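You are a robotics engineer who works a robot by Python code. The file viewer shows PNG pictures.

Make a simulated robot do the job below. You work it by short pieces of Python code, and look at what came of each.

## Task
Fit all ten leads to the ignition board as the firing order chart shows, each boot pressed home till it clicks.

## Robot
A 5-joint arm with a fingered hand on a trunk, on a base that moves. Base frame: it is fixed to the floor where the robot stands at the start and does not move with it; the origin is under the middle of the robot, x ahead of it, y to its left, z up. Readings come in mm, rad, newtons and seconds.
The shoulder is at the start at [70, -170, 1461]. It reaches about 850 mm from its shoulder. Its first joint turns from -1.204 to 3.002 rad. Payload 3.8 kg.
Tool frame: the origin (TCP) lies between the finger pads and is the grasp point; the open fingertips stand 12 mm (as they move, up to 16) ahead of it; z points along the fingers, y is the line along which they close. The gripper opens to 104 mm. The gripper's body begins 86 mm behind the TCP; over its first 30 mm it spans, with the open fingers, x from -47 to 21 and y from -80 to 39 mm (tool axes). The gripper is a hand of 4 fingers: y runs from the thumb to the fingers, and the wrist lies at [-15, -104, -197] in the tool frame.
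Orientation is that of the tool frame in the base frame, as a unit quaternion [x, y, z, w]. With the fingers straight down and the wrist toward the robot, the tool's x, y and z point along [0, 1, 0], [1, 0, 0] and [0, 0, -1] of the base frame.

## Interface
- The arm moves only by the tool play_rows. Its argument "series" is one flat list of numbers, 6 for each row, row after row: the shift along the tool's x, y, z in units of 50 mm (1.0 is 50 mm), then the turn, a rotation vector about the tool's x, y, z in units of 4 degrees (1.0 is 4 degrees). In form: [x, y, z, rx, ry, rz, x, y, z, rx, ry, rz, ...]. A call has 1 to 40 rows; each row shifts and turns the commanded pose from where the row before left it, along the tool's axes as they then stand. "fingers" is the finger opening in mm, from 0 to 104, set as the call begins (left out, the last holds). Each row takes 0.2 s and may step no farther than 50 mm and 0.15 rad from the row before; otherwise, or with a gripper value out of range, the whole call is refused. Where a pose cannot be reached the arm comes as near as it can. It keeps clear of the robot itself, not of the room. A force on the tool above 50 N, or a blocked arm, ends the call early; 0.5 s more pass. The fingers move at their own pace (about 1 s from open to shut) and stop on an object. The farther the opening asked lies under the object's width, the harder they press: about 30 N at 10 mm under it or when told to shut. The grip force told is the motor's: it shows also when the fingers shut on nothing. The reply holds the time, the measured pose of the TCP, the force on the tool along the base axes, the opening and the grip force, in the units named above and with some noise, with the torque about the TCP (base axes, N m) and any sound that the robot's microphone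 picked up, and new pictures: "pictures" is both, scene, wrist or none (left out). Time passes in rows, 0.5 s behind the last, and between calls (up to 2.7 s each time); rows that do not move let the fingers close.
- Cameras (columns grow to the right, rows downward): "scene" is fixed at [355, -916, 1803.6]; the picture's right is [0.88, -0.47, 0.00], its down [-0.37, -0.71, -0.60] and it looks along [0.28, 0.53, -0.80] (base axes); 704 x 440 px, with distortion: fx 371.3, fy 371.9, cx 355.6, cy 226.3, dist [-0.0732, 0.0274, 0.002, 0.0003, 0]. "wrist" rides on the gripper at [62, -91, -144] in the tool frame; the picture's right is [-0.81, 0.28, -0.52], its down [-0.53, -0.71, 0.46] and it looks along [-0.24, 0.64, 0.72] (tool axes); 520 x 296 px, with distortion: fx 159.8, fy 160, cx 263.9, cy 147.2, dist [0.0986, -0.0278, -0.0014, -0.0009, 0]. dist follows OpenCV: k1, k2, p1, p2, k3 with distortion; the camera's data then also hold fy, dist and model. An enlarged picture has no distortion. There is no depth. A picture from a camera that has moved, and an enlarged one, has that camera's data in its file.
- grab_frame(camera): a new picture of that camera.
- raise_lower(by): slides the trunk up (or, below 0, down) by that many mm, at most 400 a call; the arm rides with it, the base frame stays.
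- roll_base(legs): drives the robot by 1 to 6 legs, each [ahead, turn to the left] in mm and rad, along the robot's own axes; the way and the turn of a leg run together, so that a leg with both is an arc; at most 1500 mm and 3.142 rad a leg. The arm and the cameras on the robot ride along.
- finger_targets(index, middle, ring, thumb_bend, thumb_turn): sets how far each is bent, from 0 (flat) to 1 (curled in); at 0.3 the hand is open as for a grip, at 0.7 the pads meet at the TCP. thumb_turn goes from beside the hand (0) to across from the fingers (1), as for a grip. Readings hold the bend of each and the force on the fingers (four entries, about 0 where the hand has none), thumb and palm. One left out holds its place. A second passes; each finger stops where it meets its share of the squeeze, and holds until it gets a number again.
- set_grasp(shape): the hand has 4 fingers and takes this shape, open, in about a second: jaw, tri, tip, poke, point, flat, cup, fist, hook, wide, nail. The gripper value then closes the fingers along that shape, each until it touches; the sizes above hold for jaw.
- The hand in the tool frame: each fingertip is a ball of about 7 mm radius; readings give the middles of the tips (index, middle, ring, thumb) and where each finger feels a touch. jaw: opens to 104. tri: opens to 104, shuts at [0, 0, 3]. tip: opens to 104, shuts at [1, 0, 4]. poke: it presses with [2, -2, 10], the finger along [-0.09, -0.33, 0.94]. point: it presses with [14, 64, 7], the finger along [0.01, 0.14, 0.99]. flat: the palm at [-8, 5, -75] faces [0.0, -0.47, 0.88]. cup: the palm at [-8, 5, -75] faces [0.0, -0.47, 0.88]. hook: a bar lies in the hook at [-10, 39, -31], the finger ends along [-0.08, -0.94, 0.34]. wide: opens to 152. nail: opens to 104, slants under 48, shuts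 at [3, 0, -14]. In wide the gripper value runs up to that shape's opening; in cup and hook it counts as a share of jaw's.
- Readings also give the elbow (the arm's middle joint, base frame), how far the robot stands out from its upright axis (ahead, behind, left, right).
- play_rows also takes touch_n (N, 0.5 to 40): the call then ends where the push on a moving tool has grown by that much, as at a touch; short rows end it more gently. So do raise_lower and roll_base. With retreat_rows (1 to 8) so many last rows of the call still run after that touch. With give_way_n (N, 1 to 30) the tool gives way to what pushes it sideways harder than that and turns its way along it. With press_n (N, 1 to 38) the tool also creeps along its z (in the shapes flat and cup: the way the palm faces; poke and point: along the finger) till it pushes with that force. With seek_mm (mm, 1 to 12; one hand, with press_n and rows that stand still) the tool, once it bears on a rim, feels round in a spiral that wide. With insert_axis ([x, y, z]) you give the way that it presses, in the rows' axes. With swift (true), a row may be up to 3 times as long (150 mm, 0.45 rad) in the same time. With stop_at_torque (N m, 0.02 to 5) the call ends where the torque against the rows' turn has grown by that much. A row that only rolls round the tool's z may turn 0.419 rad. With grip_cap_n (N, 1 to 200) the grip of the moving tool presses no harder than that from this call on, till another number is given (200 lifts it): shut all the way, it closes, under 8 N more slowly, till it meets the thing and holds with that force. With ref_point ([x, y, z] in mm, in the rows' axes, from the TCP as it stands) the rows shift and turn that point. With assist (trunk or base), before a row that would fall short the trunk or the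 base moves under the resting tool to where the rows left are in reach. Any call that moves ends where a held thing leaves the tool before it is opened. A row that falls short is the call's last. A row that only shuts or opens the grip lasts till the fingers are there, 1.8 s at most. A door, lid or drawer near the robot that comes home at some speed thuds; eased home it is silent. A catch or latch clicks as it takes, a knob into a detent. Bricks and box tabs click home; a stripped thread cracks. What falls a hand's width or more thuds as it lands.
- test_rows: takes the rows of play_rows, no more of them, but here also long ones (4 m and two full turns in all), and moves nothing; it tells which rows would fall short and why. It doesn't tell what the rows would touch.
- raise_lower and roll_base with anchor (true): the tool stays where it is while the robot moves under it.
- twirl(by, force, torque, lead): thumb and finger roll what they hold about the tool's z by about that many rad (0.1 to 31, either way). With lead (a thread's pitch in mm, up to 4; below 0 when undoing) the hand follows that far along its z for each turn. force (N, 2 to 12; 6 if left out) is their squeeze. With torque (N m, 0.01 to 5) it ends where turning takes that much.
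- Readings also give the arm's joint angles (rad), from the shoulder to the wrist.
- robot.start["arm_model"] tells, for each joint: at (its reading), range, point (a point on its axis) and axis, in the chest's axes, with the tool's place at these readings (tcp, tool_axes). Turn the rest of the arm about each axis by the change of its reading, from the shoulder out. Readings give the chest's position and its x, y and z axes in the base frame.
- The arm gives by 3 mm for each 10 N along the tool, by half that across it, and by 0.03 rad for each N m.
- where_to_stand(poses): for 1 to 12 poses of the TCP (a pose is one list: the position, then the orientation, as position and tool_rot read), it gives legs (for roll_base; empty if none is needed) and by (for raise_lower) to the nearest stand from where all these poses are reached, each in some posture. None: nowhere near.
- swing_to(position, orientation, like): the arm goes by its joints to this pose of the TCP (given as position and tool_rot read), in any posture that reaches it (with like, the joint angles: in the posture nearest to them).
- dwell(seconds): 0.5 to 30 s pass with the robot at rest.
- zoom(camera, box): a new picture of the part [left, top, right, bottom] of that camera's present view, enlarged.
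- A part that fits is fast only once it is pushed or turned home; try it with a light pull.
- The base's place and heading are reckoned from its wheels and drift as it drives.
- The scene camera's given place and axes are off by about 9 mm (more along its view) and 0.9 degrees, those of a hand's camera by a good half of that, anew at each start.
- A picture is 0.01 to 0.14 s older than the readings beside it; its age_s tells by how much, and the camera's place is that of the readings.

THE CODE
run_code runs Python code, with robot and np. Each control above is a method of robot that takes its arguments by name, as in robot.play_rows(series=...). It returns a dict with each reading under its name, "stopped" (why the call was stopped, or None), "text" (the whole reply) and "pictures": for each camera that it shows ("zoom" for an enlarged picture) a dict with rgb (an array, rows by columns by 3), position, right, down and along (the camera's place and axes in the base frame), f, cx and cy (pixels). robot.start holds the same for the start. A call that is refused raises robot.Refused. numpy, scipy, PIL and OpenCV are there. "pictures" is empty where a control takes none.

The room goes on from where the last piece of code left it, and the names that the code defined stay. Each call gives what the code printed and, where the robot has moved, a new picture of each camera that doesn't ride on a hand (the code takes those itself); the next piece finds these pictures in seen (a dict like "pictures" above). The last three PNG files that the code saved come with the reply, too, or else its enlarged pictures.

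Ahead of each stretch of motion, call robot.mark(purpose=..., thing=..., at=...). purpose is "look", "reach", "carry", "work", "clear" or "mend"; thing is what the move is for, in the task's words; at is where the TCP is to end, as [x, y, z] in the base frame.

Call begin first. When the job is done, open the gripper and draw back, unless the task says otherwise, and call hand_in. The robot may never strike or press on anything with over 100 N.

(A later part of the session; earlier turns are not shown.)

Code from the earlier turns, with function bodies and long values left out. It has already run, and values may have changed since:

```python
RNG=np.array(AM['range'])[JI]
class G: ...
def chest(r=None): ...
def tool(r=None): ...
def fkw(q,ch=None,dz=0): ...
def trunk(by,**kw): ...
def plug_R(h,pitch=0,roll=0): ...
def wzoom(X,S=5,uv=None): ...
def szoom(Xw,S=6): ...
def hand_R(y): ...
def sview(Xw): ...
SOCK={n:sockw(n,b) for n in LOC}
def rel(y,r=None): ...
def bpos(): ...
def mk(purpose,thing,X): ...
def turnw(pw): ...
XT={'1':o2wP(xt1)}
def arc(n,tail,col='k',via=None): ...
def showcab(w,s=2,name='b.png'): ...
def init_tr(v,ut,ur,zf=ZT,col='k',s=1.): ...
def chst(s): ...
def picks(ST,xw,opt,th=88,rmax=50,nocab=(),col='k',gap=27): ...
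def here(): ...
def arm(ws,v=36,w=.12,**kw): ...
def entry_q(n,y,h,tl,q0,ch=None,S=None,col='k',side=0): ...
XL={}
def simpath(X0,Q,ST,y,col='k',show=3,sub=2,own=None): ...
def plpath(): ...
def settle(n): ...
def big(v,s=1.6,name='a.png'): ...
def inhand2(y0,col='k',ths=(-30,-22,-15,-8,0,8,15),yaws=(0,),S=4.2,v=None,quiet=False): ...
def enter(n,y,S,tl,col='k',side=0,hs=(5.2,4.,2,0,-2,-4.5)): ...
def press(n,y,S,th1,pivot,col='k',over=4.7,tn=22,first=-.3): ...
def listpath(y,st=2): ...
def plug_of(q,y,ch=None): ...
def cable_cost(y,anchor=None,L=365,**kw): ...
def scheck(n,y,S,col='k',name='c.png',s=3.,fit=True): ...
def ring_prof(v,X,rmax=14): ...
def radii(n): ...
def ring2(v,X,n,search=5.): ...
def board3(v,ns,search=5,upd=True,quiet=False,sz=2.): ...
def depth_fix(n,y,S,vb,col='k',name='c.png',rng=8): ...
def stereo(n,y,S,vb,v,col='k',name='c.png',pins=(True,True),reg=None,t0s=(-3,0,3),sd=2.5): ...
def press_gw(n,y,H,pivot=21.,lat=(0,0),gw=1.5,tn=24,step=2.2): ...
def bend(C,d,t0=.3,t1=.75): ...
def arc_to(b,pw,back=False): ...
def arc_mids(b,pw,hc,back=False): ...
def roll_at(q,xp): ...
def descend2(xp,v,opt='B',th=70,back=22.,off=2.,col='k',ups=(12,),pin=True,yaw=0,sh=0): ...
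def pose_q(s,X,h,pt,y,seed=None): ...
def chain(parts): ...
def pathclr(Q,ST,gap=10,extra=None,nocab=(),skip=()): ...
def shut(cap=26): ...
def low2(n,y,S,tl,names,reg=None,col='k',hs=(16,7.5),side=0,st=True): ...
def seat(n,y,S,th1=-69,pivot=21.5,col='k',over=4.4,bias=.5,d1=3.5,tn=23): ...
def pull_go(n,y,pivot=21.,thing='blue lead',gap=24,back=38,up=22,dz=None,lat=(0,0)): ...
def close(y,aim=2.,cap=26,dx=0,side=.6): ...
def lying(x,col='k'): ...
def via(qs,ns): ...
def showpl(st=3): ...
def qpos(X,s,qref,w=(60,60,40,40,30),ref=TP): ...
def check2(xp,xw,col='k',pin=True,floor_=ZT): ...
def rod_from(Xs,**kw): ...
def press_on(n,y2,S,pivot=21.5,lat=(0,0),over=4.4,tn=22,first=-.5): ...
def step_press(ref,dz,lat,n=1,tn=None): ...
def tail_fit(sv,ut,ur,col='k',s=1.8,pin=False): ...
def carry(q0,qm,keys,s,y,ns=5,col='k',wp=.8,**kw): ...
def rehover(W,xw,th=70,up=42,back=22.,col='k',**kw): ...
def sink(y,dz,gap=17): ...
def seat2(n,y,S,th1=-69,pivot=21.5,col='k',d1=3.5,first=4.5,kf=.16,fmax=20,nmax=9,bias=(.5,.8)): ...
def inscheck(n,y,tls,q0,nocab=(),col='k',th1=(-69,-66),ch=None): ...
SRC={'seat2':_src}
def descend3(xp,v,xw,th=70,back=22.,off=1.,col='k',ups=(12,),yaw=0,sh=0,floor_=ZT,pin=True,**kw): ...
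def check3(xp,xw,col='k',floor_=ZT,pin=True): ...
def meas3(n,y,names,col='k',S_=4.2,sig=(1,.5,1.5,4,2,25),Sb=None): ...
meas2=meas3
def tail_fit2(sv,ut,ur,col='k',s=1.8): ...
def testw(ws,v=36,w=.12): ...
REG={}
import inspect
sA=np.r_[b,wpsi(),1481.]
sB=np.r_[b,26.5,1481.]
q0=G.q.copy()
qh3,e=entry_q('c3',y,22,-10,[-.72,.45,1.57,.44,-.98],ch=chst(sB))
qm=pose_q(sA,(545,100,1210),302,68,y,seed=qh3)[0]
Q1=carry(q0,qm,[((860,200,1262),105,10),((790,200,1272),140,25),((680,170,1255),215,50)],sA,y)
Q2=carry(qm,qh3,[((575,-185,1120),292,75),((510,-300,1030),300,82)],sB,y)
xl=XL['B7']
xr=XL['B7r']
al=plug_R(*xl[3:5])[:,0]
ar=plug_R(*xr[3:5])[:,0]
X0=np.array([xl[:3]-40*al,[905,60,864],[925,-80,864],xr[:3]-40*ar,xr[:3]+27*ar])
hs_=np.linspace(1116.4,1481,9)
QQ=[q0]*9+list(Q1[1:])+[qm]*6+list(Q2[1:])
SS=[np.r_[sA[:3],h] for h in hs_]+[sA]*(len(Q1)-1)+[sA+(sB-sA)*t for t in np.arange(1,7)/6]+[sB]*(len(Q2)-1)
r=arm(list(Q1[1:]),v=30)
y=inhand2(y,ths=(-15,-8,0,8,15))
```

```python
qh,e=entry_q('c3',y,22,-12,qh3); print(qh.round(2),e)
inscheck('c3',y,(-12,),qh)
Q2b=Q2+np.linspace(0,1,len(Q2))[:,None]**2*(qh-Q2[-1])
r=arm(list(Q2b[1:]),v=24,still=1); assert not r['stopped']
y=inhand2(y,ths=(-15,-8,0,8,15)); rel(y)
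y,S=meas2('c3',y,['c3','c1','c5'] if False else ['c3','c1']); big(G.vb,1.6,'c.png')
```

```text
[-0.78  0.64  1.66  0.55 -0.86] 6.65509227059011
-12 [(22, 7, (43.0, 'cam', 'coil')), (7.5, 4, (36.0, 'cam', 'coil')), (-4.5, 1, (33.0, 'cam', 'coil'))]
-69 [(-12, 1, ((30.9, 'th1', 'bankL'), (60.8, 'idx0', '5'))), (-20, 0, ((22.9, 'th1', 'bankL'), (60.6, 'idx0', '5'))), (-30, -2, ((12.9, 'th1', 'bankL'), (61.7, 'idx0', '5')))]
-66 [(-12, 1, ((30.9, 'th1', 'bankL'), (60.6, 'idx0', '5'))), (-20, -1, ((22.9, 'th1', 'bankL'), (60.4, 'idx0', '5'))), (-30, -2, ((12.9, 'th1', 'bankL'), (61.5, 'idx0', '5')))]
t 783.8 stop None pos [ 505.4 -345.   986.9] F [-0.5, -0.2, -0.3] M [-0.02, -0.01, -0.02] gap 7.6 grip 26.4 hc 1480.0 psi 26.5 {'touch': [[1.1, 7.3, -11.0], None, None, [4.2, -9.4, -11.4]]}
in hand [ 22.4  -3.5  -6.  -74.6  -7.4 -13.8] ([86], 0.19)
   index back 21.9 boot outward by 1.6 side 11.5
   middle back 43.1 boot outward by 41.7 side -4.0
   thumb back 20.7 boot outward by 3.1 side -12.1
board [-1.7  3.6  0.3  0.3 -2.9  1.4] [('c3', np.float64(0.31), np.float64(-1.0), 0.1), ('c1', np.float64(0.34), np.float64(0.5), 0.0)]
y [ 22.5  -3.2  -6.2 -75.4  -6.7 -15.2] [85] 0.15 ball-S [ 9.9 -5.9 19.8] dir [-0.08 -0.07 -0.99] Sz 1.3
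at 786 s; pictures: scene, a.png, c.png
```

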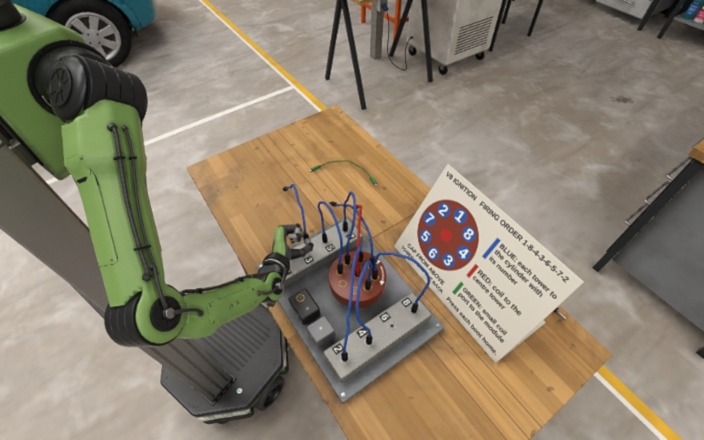

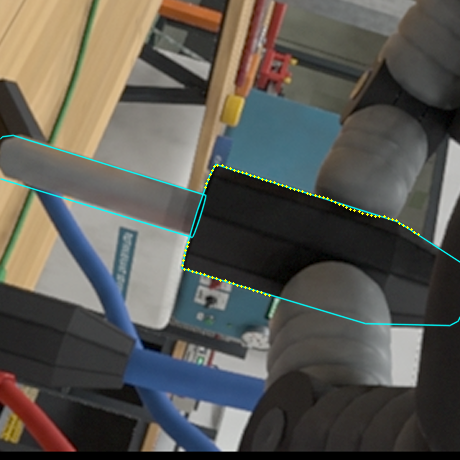

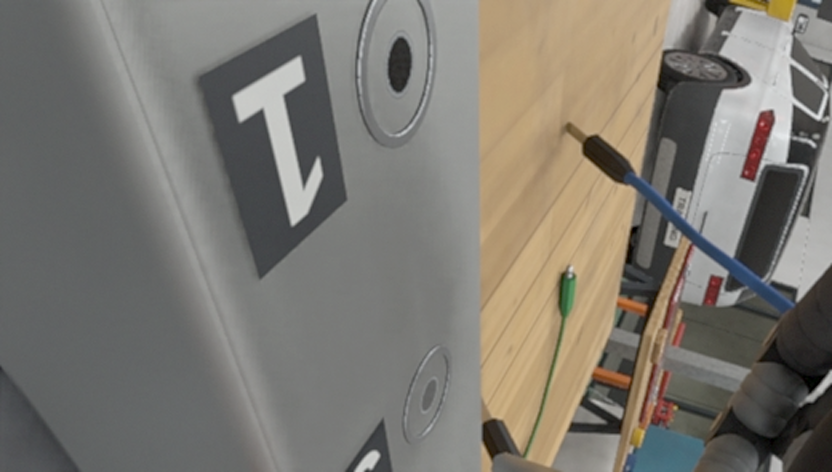

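```python
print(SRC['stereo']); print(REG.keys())
y,S=low2('c3',y,S,-6,['c3','c1'],hs=(14,8))
```

```text
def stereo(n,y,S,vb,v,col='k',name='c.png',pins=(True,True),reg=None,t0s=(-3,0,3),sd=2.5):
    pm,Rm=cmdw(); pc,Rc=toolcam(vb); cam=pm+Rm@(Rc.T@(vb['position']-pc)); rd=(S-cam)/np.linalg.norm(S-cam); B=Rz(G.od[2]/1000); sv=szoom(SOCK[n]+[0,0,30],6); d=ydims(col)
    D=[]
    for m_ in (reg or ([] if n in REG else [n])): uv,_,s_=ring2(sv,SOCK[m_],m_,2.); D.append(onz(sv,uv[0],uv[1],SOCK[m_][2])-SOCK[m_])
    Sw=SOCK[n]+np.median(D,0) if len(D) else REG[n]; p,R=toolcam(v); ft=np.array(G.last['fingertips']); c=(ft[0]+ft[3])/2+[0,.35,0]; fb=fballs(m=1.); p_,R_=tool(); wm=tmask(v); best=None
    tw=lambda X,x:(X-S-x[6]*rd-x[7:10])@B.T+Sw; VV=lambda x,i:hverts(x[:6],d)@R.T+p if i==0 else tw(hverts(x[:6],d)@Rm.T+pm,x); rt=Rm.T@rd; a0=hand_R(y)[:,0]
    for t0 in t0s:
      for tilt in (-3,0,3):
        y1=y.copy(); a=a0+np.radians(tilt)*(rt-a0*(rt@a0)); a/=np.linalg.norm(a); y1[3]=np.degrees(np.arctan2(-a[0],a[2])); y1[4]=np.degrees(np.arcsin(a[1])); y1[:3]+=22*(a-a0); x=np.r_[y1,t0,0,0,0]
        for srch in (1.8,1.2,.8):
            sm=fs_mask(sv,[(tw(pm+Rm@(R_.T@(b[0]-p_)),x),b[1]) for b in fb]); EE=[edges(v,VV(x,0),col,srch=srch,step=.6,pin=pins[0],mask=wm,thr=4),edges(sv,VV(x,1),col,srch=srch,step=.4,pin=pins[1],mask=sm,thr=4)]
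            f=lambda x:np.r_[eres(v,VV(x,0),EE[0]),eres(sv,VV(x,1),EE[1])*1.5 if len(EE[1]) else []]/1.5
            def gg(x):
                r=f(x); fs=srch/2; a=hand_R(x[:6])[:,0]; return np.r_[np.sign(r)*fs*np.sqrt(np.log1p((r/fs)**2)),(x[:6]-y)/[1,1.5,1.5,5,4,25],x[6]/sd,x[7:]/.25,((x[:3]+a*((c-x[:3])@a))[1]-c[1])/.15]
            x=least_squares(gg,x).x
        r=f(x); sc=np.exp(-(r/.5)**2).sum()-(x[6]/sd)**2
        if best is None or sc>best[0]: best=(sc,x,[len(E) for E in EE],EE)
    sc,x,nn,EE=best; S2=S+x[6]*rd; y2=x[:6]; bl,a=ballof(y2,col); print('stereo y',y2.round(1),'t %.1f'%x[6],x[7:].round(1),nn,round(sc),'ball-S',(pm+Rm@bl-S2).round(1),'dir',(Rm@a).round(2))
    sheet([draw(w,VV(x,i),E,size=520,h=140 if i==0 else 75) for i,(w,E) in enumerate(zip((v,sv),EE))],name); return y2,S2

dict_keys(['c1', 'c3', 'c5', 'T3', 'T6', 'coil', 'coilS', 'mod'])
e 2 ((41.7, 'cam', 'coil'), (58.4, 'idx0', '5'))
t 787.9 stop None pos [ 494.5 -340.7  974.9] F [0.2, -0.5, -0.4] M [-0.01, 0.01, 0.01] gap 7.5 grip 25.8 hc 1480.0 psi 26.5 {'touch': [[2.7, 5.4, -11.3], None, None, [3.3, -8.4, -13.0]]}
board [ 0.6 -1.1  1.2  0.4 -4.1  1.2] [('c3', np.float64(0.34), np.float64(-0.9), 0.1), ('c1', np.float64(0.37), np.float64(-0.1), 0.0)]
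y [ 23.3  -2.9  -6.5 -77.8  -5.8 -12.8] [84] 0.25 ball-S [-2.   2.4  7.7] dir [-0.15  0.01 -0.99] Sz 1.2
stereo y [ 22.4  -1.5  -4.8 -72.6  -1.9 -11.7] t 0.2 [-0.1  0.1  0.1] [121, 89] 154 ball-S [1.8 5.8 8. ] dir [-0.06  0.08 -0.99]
at 788 s; pictures: scene, a.png, b.png, c.png
```

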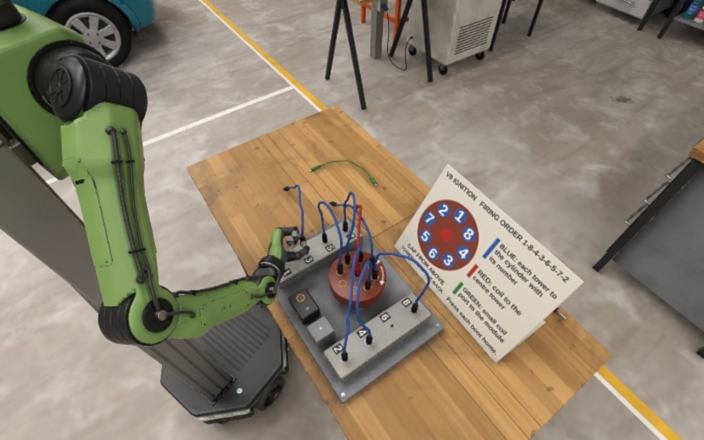

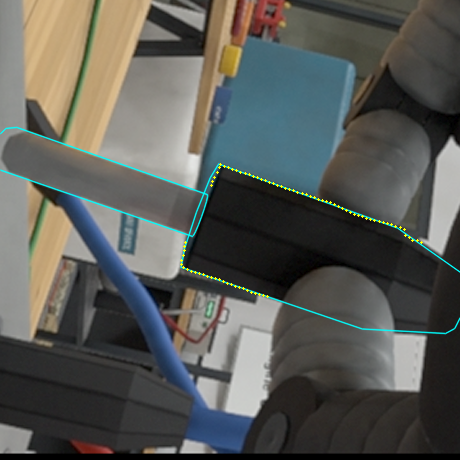

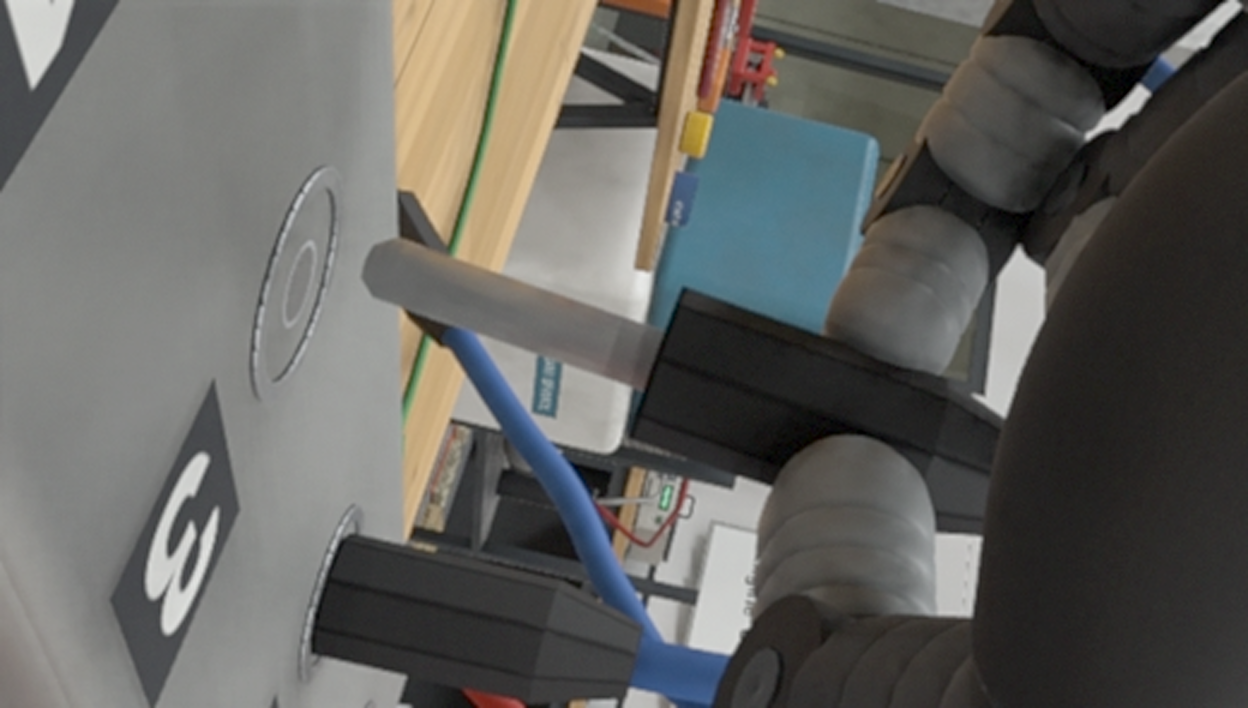

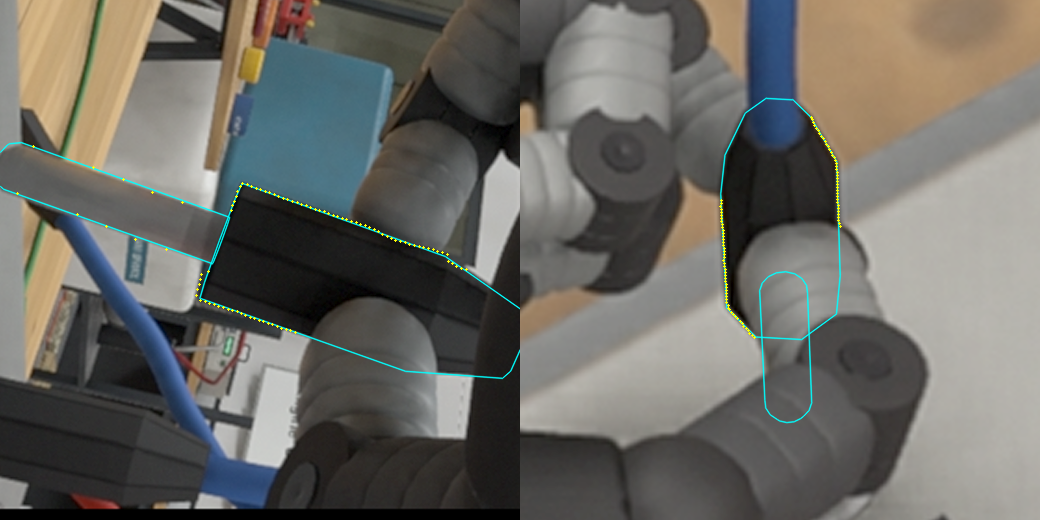

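```python
mk('work','blue lead into cylinder 3',S+[0,0,20])
r=enter('c3',y,S,-3,hs=(6.5,5.2,4.,2,0,-2,-4.5))
```

```text
t 790.0 stop None pos [ 493.4 -343.8  962.4] F [-0.3, -0.1, -0.3] M [-0.02, 0.0, 0.02] gap 7.5 grip 25.8 hc 1480.0 psi 26.5 {'touch': [[1.6, 5.8, -11.6], None, None, [3.7, -8.9, -11.7]]}
ball-S [-0.  -0.  -4.5]
at 790 s; pictures: scene, b.png
```

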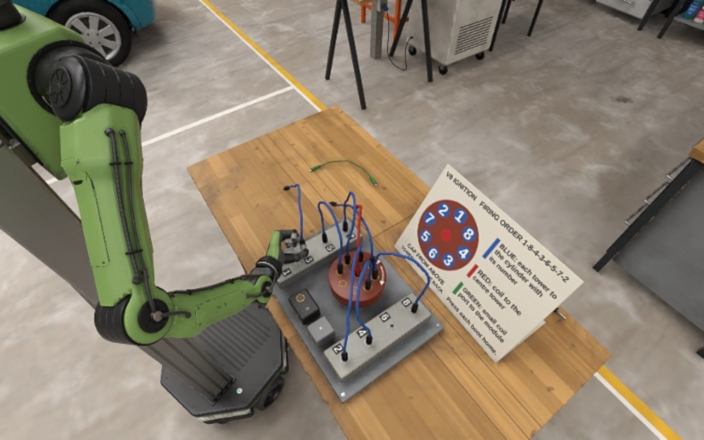

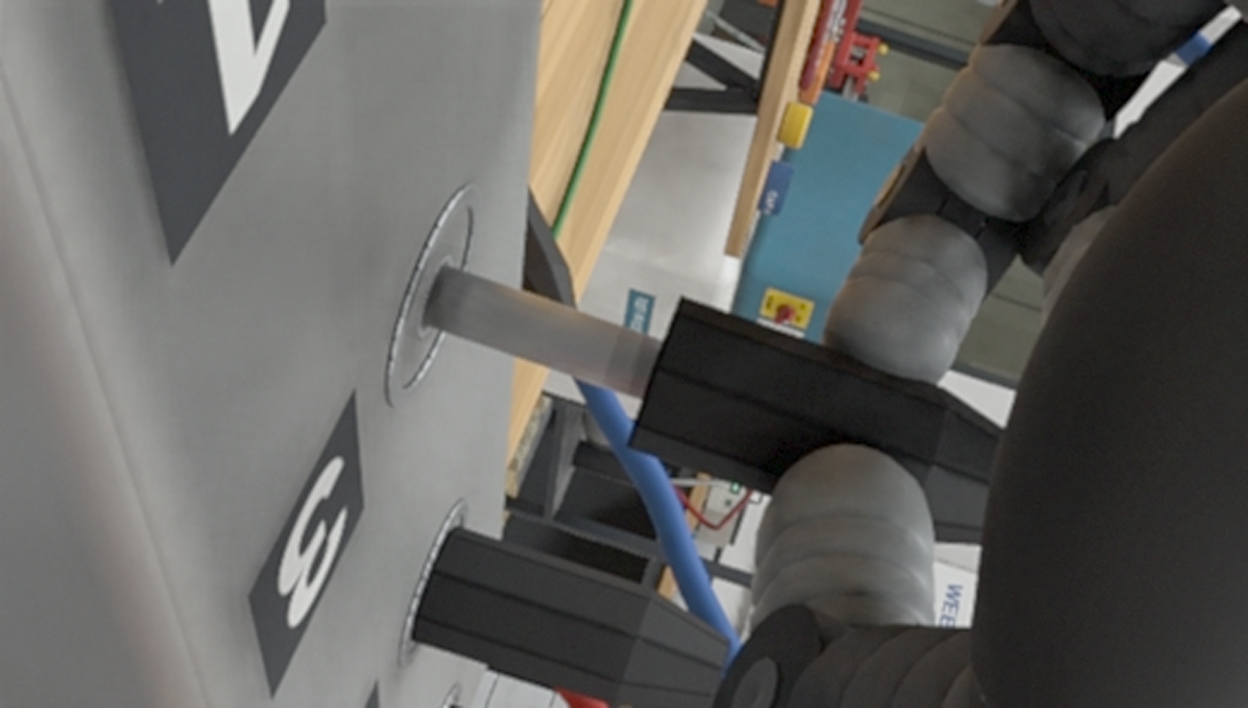

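```python
y2,r=seat2('c3',y,S)
```

```text
left 14.3 [ 0.24 -0.1   4.24] [-0.01, 0.03, -0.05] None 
left 8.3 [0.81 0.77 6.03] [0.02, 0.04, -0.02] None 
left 2.5 [ 0.28  0.55 11.47] [-0.01, 0.13, -0.01] None 
left -1.1 [-0.2   1.91  9.71] [0.01, 0.08, -0.02] None 
left -5.4 [-0.3   1.04  9.53] [0.06, 0.1, 0.03] snap 
lat [ 0.5 -3.2] [25.6, 0.0, 0.1, 0.1, 24.8, 0.0]
at 796 s; pictures: scene, b.png
```

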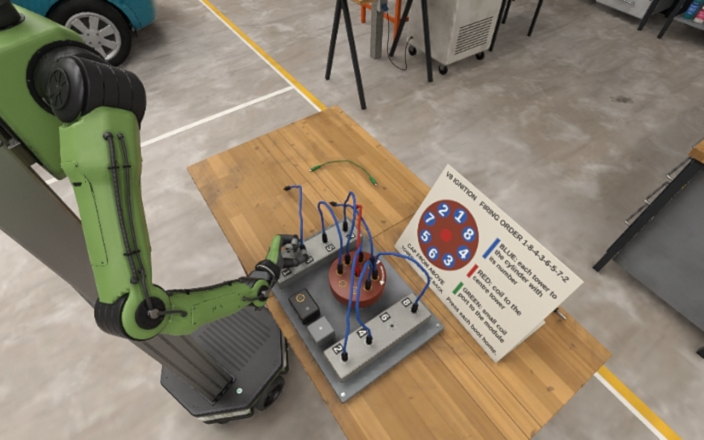

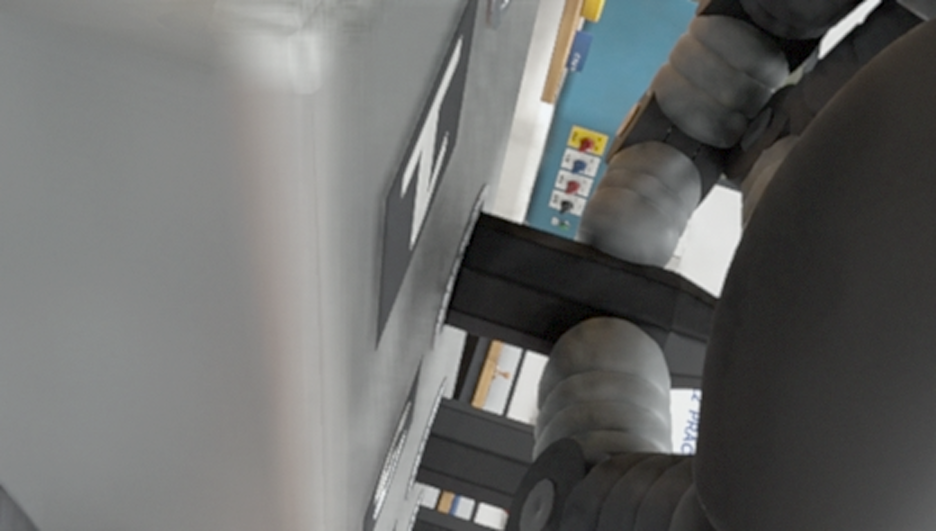

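```python
ref=y2[:3]-21.5*hand_R(y2)[:,0]
r=step_press(ref,2.6,(0,0)); print(r['mean force'],r.get('heard'))
p,R=tool(); G.v=wzoom(p+R@(y2[:3]),6); big(G.v,1.6,'b.png')
```

```text
t 797.1 stop None pos [ 490.4 -343.5  938.1] F [-1.1, -2.4, 15.6] M [0.02, 0.17, -0.01] gap 7.6 grip 26.3 hc 1479.3 psi 26.5 {'mean force': [0.0, -1.9, 15.47], 'touch': [[2.1, 6.7, -11.8], None, None, [2.2, -7.8, -13.3]]}
[0.0, -1.9, 15.47] None
at 797 s; pictures: scene, b.png
```

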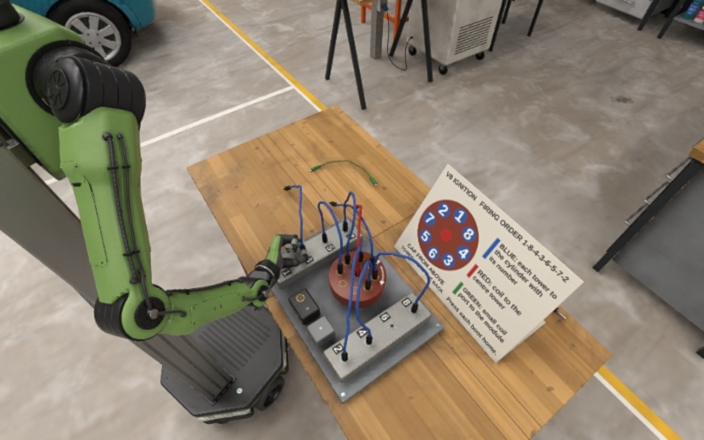

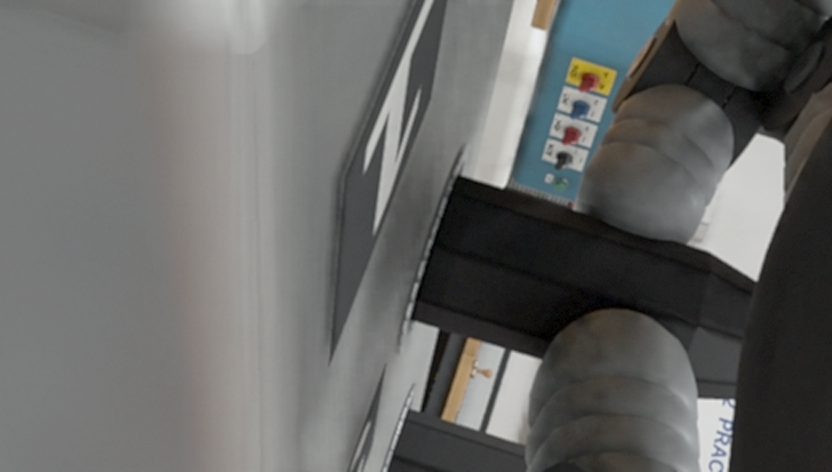

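```python
ok=pull_go('c3',y2,21.5,dz=(-3,-5.5,-7.2),lat=(0,2.6)); print(ok,G.done)
sv=szoom(np.array([470,-20,890.]),6); big(sv,1.8,'a.png')
```

```text
t 798.2 stop None pos [ 489.6 -343.9  940. ] F [0.8, -0.8, -4.9] M [0.01, -0.11, 0.02] gap 7.3 grip 26.2 hc 1478.3 psi 26.5 {'mean force': [0.81, 0.37, -3.81], 'touch': [[4.2, 7.2, -10.3], None, None, [2.8, -8.7, -12.2]]}
((11.8, 'idx0', 'boot c3', 0), (78.8, 'idx0', '5', 0))
t 801.3 stop None pos [ 452.1 -344.3  968.6] F [0.6, 0.2, -0.7] M [-0.01, -0.02, -0.02] gap 24.3 grip 0.1 hc 1479.0 psi 26.5 
True ['T1', 'c8', 'T8', 'T4', 'c4', 'T2', 'c2', 'C', 'T7', 'c7', 'T5', 'c5', 'c3']
at 801 s; pictures: scene, a.png
```

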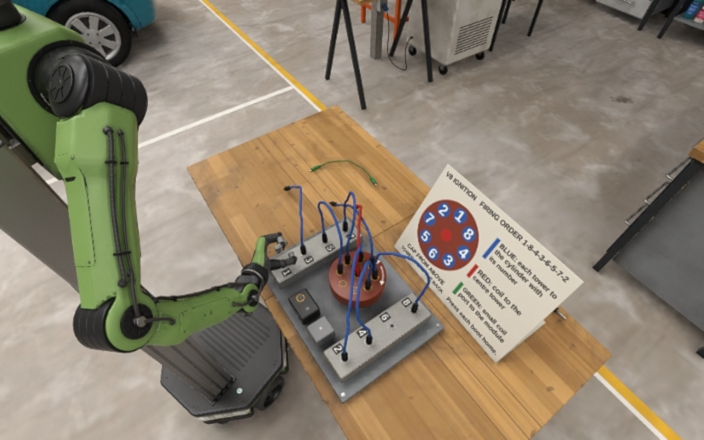

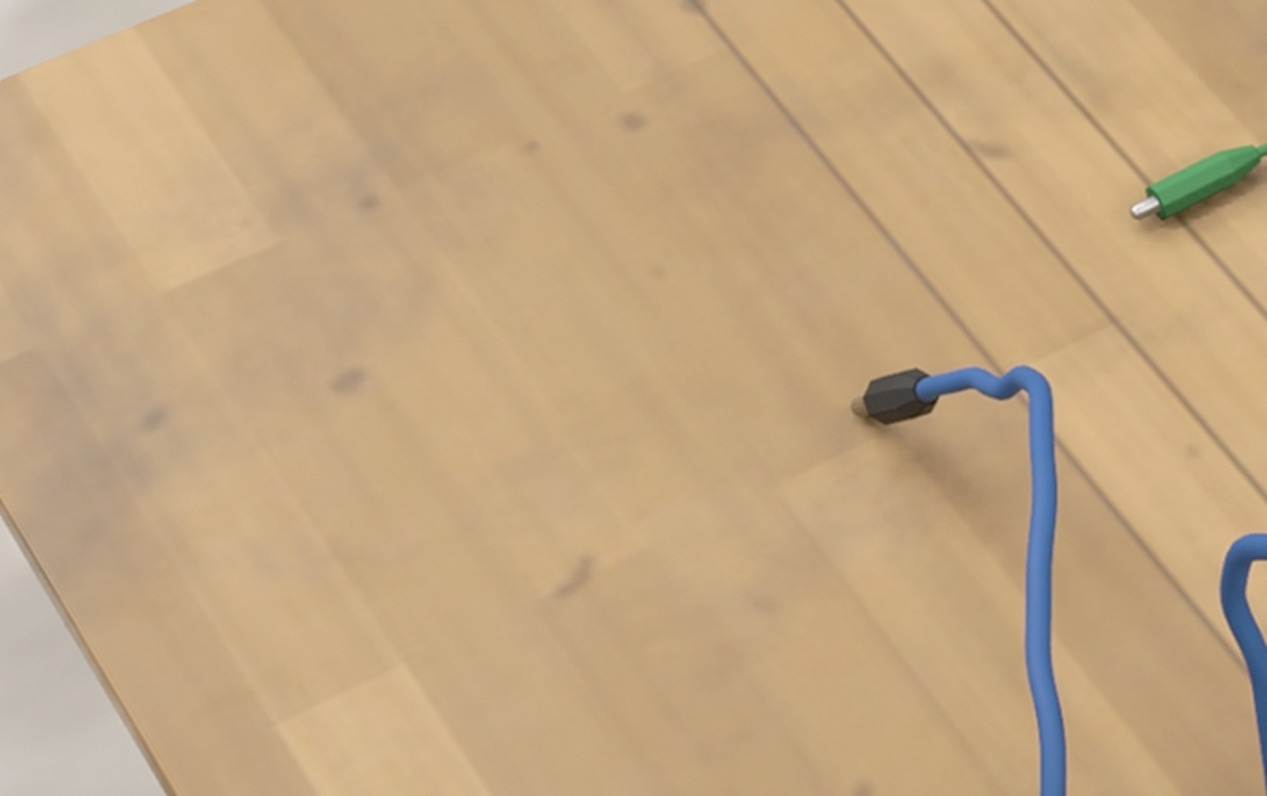

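```python
print(init_tr(sv,(857,406),(925,387),s=1.8))
xt=tail_fit2(sv,(857,406),(925,387)); print(xt)
```

```text
[array([539.01, -46.2 , 881.88, 104.68,  44.  ,   0.  ]), array([ 546.96,  -11.77,  845.68, -129.19,  -40.82,    0.  ])]
fit [539.57 -47.25 882.24 103.65  43.85  11.54] sd [0.2 0.3 0.2 0.7 0.3 1.6] shift [] [67] 0.03
[539.57 -47.25 882.24 103.65  43.85  11.54]
at 801 s; pictures: a.png
```

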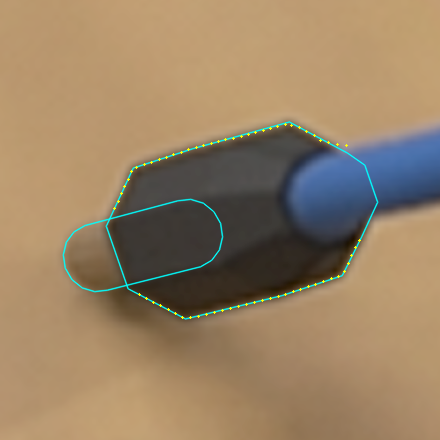

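```python
XT['3']=xt; G.cab['3']=arc('c3',xt)
w=robot.grab_frame(camera='scene')['pictures']['scene']; showcab(sview(np.array([540,-350,1000.]),) if False else szoom(np.array([540,-330,1000.]),2.4),s=2,name='b.png')
b=bpos()
ST=np.array([np.r_[b,ps,h] for ps in (26.5,32,38,44,50,56) for h in (1250,1350,1420,1480)])
for th in (65,75):
    PK=picks(ST,xt,'B',th,60)
    for s,L_ in zip(ST,PK):
        for a in L_: print(th,s[2:],a['q'].round(2),a['roll'],a['hard'],a['soft'])
```

```text
65 [  26.5 1350. ] [-0.37 -0.27  1.9  -0.25 -0.71] 46 (13.6, 'th1', 'table') (4.3, 'ring1', '3')
65 [  26.5 1420. ] [-0.32 -0.2   1.61  0.   -0.65] 47 (13.2, 'th1', 'table') (4.3, 'ring1', '3')
65 [  26.5 1480. ] [-0.23 -0.16  1.3   0.24 -0.61] 48 (12.8, 'th1', 'table') (4.3, 'ring1', '3')
65 [  32. 1250.] [-0.42 -0.2   2.25 -0.47 -0.65] 52 (11.3, 'th1', 'table') (4.3, 'ring1', '3')
65 [  32. 1350.] [-0.41 -0.12  1.89 -0.1  -0.58] 54 (10.9, 'th1', 'table') (4.3, 'ring1', '3')
65 [  32. 1420.] [-0.35 -0.08  1.58  0.16 -0.56] 55 (10.5, 'th1', 'table') (4.3, 'ring1', '3')
65 [  32. 1480.] [-0.25 -0.06  1.25  0.39 -0.54] 56 (10.3, 'th1', 'table') (4.2, 'ring1', '3')
65 [  50. 1480.] [ 0.31  0.21  1.06 -1.82  0.96] -56 (5.4, 'idx2', 'table') (4.9, 'ring1', '3')
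65 [  56. 1480.] [ 0.13  0.28  1.32 -1.78  0.98] -45 (11.5, 'idx2', 'table') (4.9, 'ring1', '3')
75 [  26.5 1350. ] [-0.39 -0.3   1.8   0.02 -0.87] 52 (11.3, 'th1', 'table') (9.2, 'mid1', '3')
75 [  26.5 1420. ] [-0.31 -0.21  1.47  0.3  -0.8 ] 55 (8.1, 'cam', 'table') (9.2, 'mid1', '3')
75 [  26.5 1480. ] [-0.18 -0.16  1.09  0.58 -0.76] 57 (3.0, 'cam', 'table') (9.2, 'mid1', '3')
75 [  32. 1250.] [-0.46 -0.26  2.16 -0.2  -0.84] 58 (0.9, 'cam', 'table') (9.2, 'mid1', '3')
75 [  56. 1480.] [ 0.34  0.26  0.94 -1.86  0.89] -56 (3.9, 'idx2', 'table') (8.6, 'mid1', '3')
at 801 s; pictures: b.png
```

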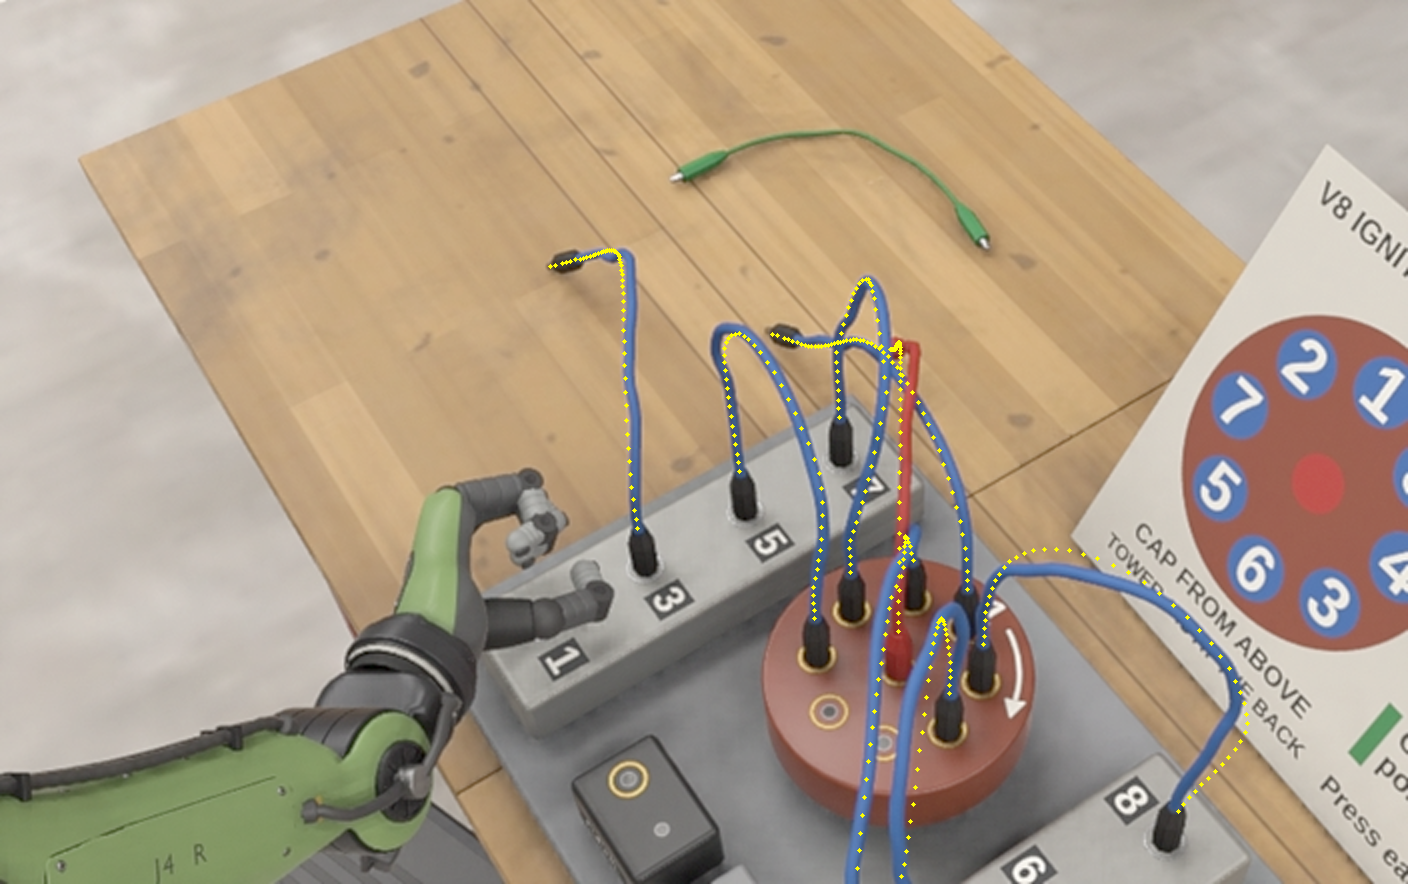

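```python
ST=np.array([np.r_[b,ps,h] for ps in (30,34,38,56,62,68,74,80) for h in (1150,1250,1350,1420,1480)])
for th in (60,70):
    PK=picks(ST,xt,'B',th,70)
    for s,L_ in zip(ST,PK):
        for a in L_: print(th,s[2:],a['q'].round(2),a['roll'],a['hard'],a['soft'])
print(RNG.round(2))
```

```text
60 [  30. 1250.] [-0.36 -0.24  2.28 -0.66 -0.61] 46 (13.5, 'th1', 'table') (0.9, 'ring1', '3')
60 [  30. 1350.] [-0.38 -0.16  1.95 -0.31 -0.53] 46 (13.5, 'th1', 'table') (0.9, 'ring1', '3')
60 [  30. 1420.] [-0.33 -0.12  1.66 -0.06 -0.5 ] 47 (13.3, 'th1', 'table') (0.9, 'ring1', '3')
60 [  30. 1480.] [-0.25 -0.09  1.36  0.17 -0.48] 48 (13.0, 'th1', 'table') (0.9, 'ring1', '3')
60 [  34. 1250.] [-0.42 -0.07  2.28 -0.53 -0.47] 52 (11.4, 'th1', 'table') (0.9, 'ring1', '3')
60 [  34. 1350.] [-0.42 -0.04  1.93 -0.17 -0.44] 53 (11.3, 'th1', 'table') (0.9, 'ring1', '3')
60 [  34. 1420.] [-0.36 -0.03  1.63  0.07 -0.43] 53 (11.2, 'th1', 'table') (0.9, 'ring1', '3')
60 [  34. 1480.] [-0.27 -0.02  1.33  0.29 -0.43] 53 (11.1, 'th1', 'table') (0.9, 'ring1', '3')
60 [  38. 1250.] [-0.5   0.17  2.21 -0.22 -0.33] 66 (7.7, 'th1', 'table') (0.8, 'ring1', '3')
60 [  38. 1350.] [-0.46  0.09  1.87  0.04 -0.37] 62 (8.5, 'th1', 'table') (0.8, 'ring1', '3')
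60 [  38. 1420.] [-0.39  0.06  1.57  0.25 -0.39] 61 (8.9, 'th1', 'table') (0.9, 'ring1', '3')
60 [  38. 1480.] [-0.29  0.04  1.26  0.45 -0.4 ] 60 (9.1, 'th1', 'table') (0.9, 'ring1', '3')
60 [  56. 1420.] [-0.    0.32  1.71 -1.87  0.99] -36 (16.4, 'idx1', 'table') (1.5, 'ring1', '3')
60 [  56. 1480.] [ 0.04  0.29  1.45 -1.7   1.02] -39 (14.9, 'idx1', 'table') (1.5, 'ring1', '3')
60 [  62. 1350.] [-0.21  0.5   2.11 -1.9   1.05] -18 (24.0, 'idx1', 'table') (1.4, 'ring1', '3')
60 [  62. 1420.] [-0.18  0.42  1.85 -1.75  1.07] -25 (21.0, 'idx1', 'table') (1.4, 'ring1', '3')
60 [  62. 1480.] [-0.12  0.37  1.59 -1.61  1.09] -30 (18.8, 'idx1', 'table') (1.5, 'ring1', '3')
60 [  68. 1350.] [-0.41  0.64  2.2  -1.77  1.23] -9 (28.2, 'idx1', 'table') (1.3, 'ring1', '3')
60 [  68. 1420.] [-0.35  0.52  1.94 -1.65  1.21] -16 (24.6, 'idx1', 'table') (1.4, 'ring1', '3')
60 [  68. 1480.] [-0.27  0.45  1.69 -1.52  1.19] -22 (22.1, 'idx1', 'table') (1.4, 'ring1', '3')
60 [  74. 1350.] [-0.61  0.79  2.24 -1.67  1.46] -3 (30.9, 'idx1', 'table') (1.3, 'ring1', '3')
60 [  74. 1420.] [-0.51  0.63  1.99 -1.56  1.38] -11 (27.3, 'idx1', 'table') (1.4, 'ring1', '3')
60 [  74. 1480.] [-0.42  0.52  1.74 -1.44  1.33] -16 (24.7, 'idx1', 'table') (1.4, 'ring1', '3')
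60 [  80. 1350.] [-0.82  0.93  2.27 -1.61  1.72] 1 (32.6, 'idx1', 'table') (1.3, 'ring1', '3')
60 [  80. 1420.] [-0.67  0.72  2.02 -1.49  1.57] -7 (29.2, 'idx1', 'table') (1.3, 'ring1', '3')
60 [  80. 1480.] [-0.55  0.59  1.78 -1.37  1.48] -12 (26.6, 'idx1', 'table') (1.4, 'ring1', '3')
70 [  30. 1350.] [-0.4  -0.19  1.84 -0.02 -0.72] 54 (10.6, 'th1', 'table') (7.6, 'ring1', '3')
70 [  30. 1420.] [-0.33 -0.13  1.52  0.25 -0.67] 56 (10.1, 'th1', 'table') (7.6, 'ring1', '3')
70 [  30. 1480.] [-0.22 -0.1   1.17  0.5  -0.65] 58 (9.7, 'th1', 'table') (7.6, 'ring1', '3')
70 [  34. 1250.] [-0.47 -0.13  2.19 -0.24 -0.67] 60 (5.3, 'cam', 'table') (7.6, 'ring1', '3')
70 [  34. 1350.] [-0.43 -0.07  1.8   0.14 -0.63] 62 (0.8, 'cam', 'table') (7.6, 'ring1', '3')
70 [  34. 1420.] [-0.34 -0.05  1.47  0.4  -0.61] 63 (-1.4, 'cam', 'table') (7.6, 'ring1', '3')
70 [  34. 1480.] [-0.22 -0.04  1.11  0.64 -0.61] 64 (-2.9, 'cam', 'table') (7.6, 'ring1', '3')
70 [  56. 1480.] [ 0.22  0.27  1.15 -1.84  0.94] -50 (7.7, 'idx2', 'table') (7.3, 'mid1', '3')
70 [  62. 1480.] [ 0.04  0.34  1.38 -1.78  0.99] -39 (14.0, 'idx2', 'table') (7.4, 'mid1', '3')
70 [  68. 1420.] [-0.19  0.47  1.8  -1.86  1.07] -24 (20.8, 'idx1', 'table') (7.6, 'mid1', '3')
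70 [  68. 1480.] [-0.13  0.41  1.54 -1.71  1.07] -29 (18.7, 'idx1', 'table') (7.5, 'mid1', '3')
70 [  74. 1350.] [-0.44  0.68  2.16 -1.91  1.23] -9 (28.0, 'idx1', 'table') (7.5, 'elbow', '3')
70 [  74. 1420.] [-0.37  0.56  1.9  -1.77  1.21] -16 (24.6, 'idx1', 'table') (7.6, 'mid1', '3')
70 [  74. 1480.] [-0.28  0.48  1.64 -1.63  1.19] -22 (22.1, 'idx1', 'table') (7.6, 'mid1', '3')
70 [  80. 1350.] [-0.64  0.8   2.21 -1.82  1.45] -2 (31.1, 'idx1', 'table') (7.7, 'mid1', '3')
70 [  80. 1420.] [-0.53  0.65  1.95 -1.69  1.37] -10 (27.5, 'idx1', 'table') (7.7, 'mid1', '3')
70 [  80. 1480.] [-0.43  0.55  1.7  -1.56  1.32] -15 (24.9, 'idx1', 'table') (7.6, 'mid1', '3')
[[-1.15  2.97]
 [-0.4   2.57]
 [ 0.03  2.51]
 [-2.01  2.01]
 [-3.    3.  ]]
at 801 s; pictures: none, as the robot has not moved
```

```python
for k_,v_ in XT.items(): print(k_,np.round(v_))
for k_,v_ in SOCK.items(): print(k_,np.round(v_),end='; ')
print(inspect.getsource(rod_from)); 
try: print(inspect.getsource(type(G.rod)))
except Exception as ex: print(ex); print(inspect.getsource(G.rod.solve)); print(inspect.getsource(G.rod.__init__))
sv=szoom(np.array([570,-520,1020.]),3); big(sv,2,'a.png')
```

```text
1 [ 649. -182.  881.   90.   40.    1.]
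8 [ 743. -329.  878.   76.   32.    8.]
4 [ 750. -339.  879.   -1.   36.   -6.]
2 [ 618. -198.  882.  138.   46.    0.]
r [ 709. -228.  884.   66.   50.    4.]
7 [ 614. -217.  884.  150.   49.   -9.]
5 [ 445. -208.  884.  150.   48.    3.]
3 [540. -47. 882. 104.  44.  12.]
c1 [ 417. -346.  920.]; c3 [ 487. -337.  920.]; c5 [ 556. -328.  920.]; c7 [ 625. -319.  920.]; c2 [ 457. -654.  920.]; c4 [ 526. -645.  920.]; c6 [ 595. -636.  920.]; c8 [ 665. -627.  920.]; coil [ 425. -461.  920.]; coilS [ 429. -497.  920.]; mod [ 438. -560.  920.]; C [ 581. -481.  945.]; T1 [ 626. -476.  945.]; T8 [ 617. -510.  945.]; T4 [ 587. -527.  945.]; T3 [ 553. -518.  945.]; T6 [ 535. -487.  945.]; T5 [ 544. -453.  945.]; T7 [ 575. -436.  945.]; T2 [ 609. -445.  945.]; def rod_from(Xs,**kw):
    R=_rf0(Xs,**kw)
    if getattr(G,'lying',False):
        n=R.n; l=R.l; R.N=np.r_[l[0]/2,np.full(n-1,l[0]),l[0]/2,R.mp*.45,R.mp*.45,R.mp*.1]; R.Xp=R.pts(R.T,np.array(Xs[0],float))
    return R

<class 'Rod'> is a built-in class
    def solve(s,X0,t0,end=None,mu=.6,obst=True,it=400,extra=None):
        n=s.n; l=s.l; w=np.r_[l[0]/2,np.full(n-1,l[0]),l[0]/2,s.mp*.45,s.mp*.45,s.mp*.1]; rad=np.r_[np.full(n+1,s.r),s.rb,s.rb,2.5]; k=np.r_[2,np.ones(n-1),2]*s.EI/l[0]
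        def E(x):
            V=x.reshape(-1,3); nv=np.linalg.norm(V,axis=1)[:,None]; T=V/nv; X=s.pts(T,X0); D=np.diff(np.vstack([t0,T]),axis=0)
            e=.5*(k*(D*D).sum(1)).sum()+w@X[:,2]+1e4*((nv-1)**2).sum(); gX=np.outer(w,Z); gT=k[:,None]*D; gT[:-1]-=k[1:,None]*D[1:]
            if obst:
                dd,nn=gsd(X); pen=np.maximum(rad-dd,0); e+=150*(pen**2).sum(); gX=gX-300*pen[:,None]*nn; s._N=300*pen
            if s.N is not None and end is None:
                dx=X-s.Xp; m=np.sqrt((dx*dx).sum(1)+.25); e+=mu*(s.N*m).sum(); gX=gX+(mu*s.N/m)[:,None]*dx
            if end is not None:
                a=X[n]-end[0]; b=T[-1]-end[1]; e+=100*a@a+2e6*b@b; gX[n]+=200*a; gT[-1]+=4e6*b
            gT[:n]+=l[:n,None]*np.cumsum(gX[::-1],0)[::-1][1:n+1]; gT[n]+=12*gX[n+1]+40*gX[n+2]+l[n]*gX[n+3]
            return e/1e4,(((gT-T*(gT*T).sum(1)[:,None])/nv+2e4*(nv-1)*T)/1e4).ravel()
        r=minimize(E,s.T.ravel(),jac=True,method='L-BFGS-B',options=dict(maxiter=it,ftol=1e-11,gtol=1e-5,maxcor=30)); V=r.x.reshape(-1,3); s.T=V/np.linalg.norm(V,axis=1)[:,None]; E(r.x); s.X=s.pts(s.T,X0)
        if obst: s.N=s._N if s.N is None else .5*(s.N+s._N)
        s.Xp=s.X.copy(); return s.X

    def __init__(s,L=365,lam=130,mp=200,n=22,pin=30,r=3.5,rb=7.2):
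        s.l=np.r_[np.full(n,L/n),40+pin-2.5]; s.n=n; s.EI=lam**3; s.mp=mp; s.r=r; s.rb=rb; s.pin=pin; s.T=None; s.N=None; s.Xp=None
at 801 s; pictures: a.png
```

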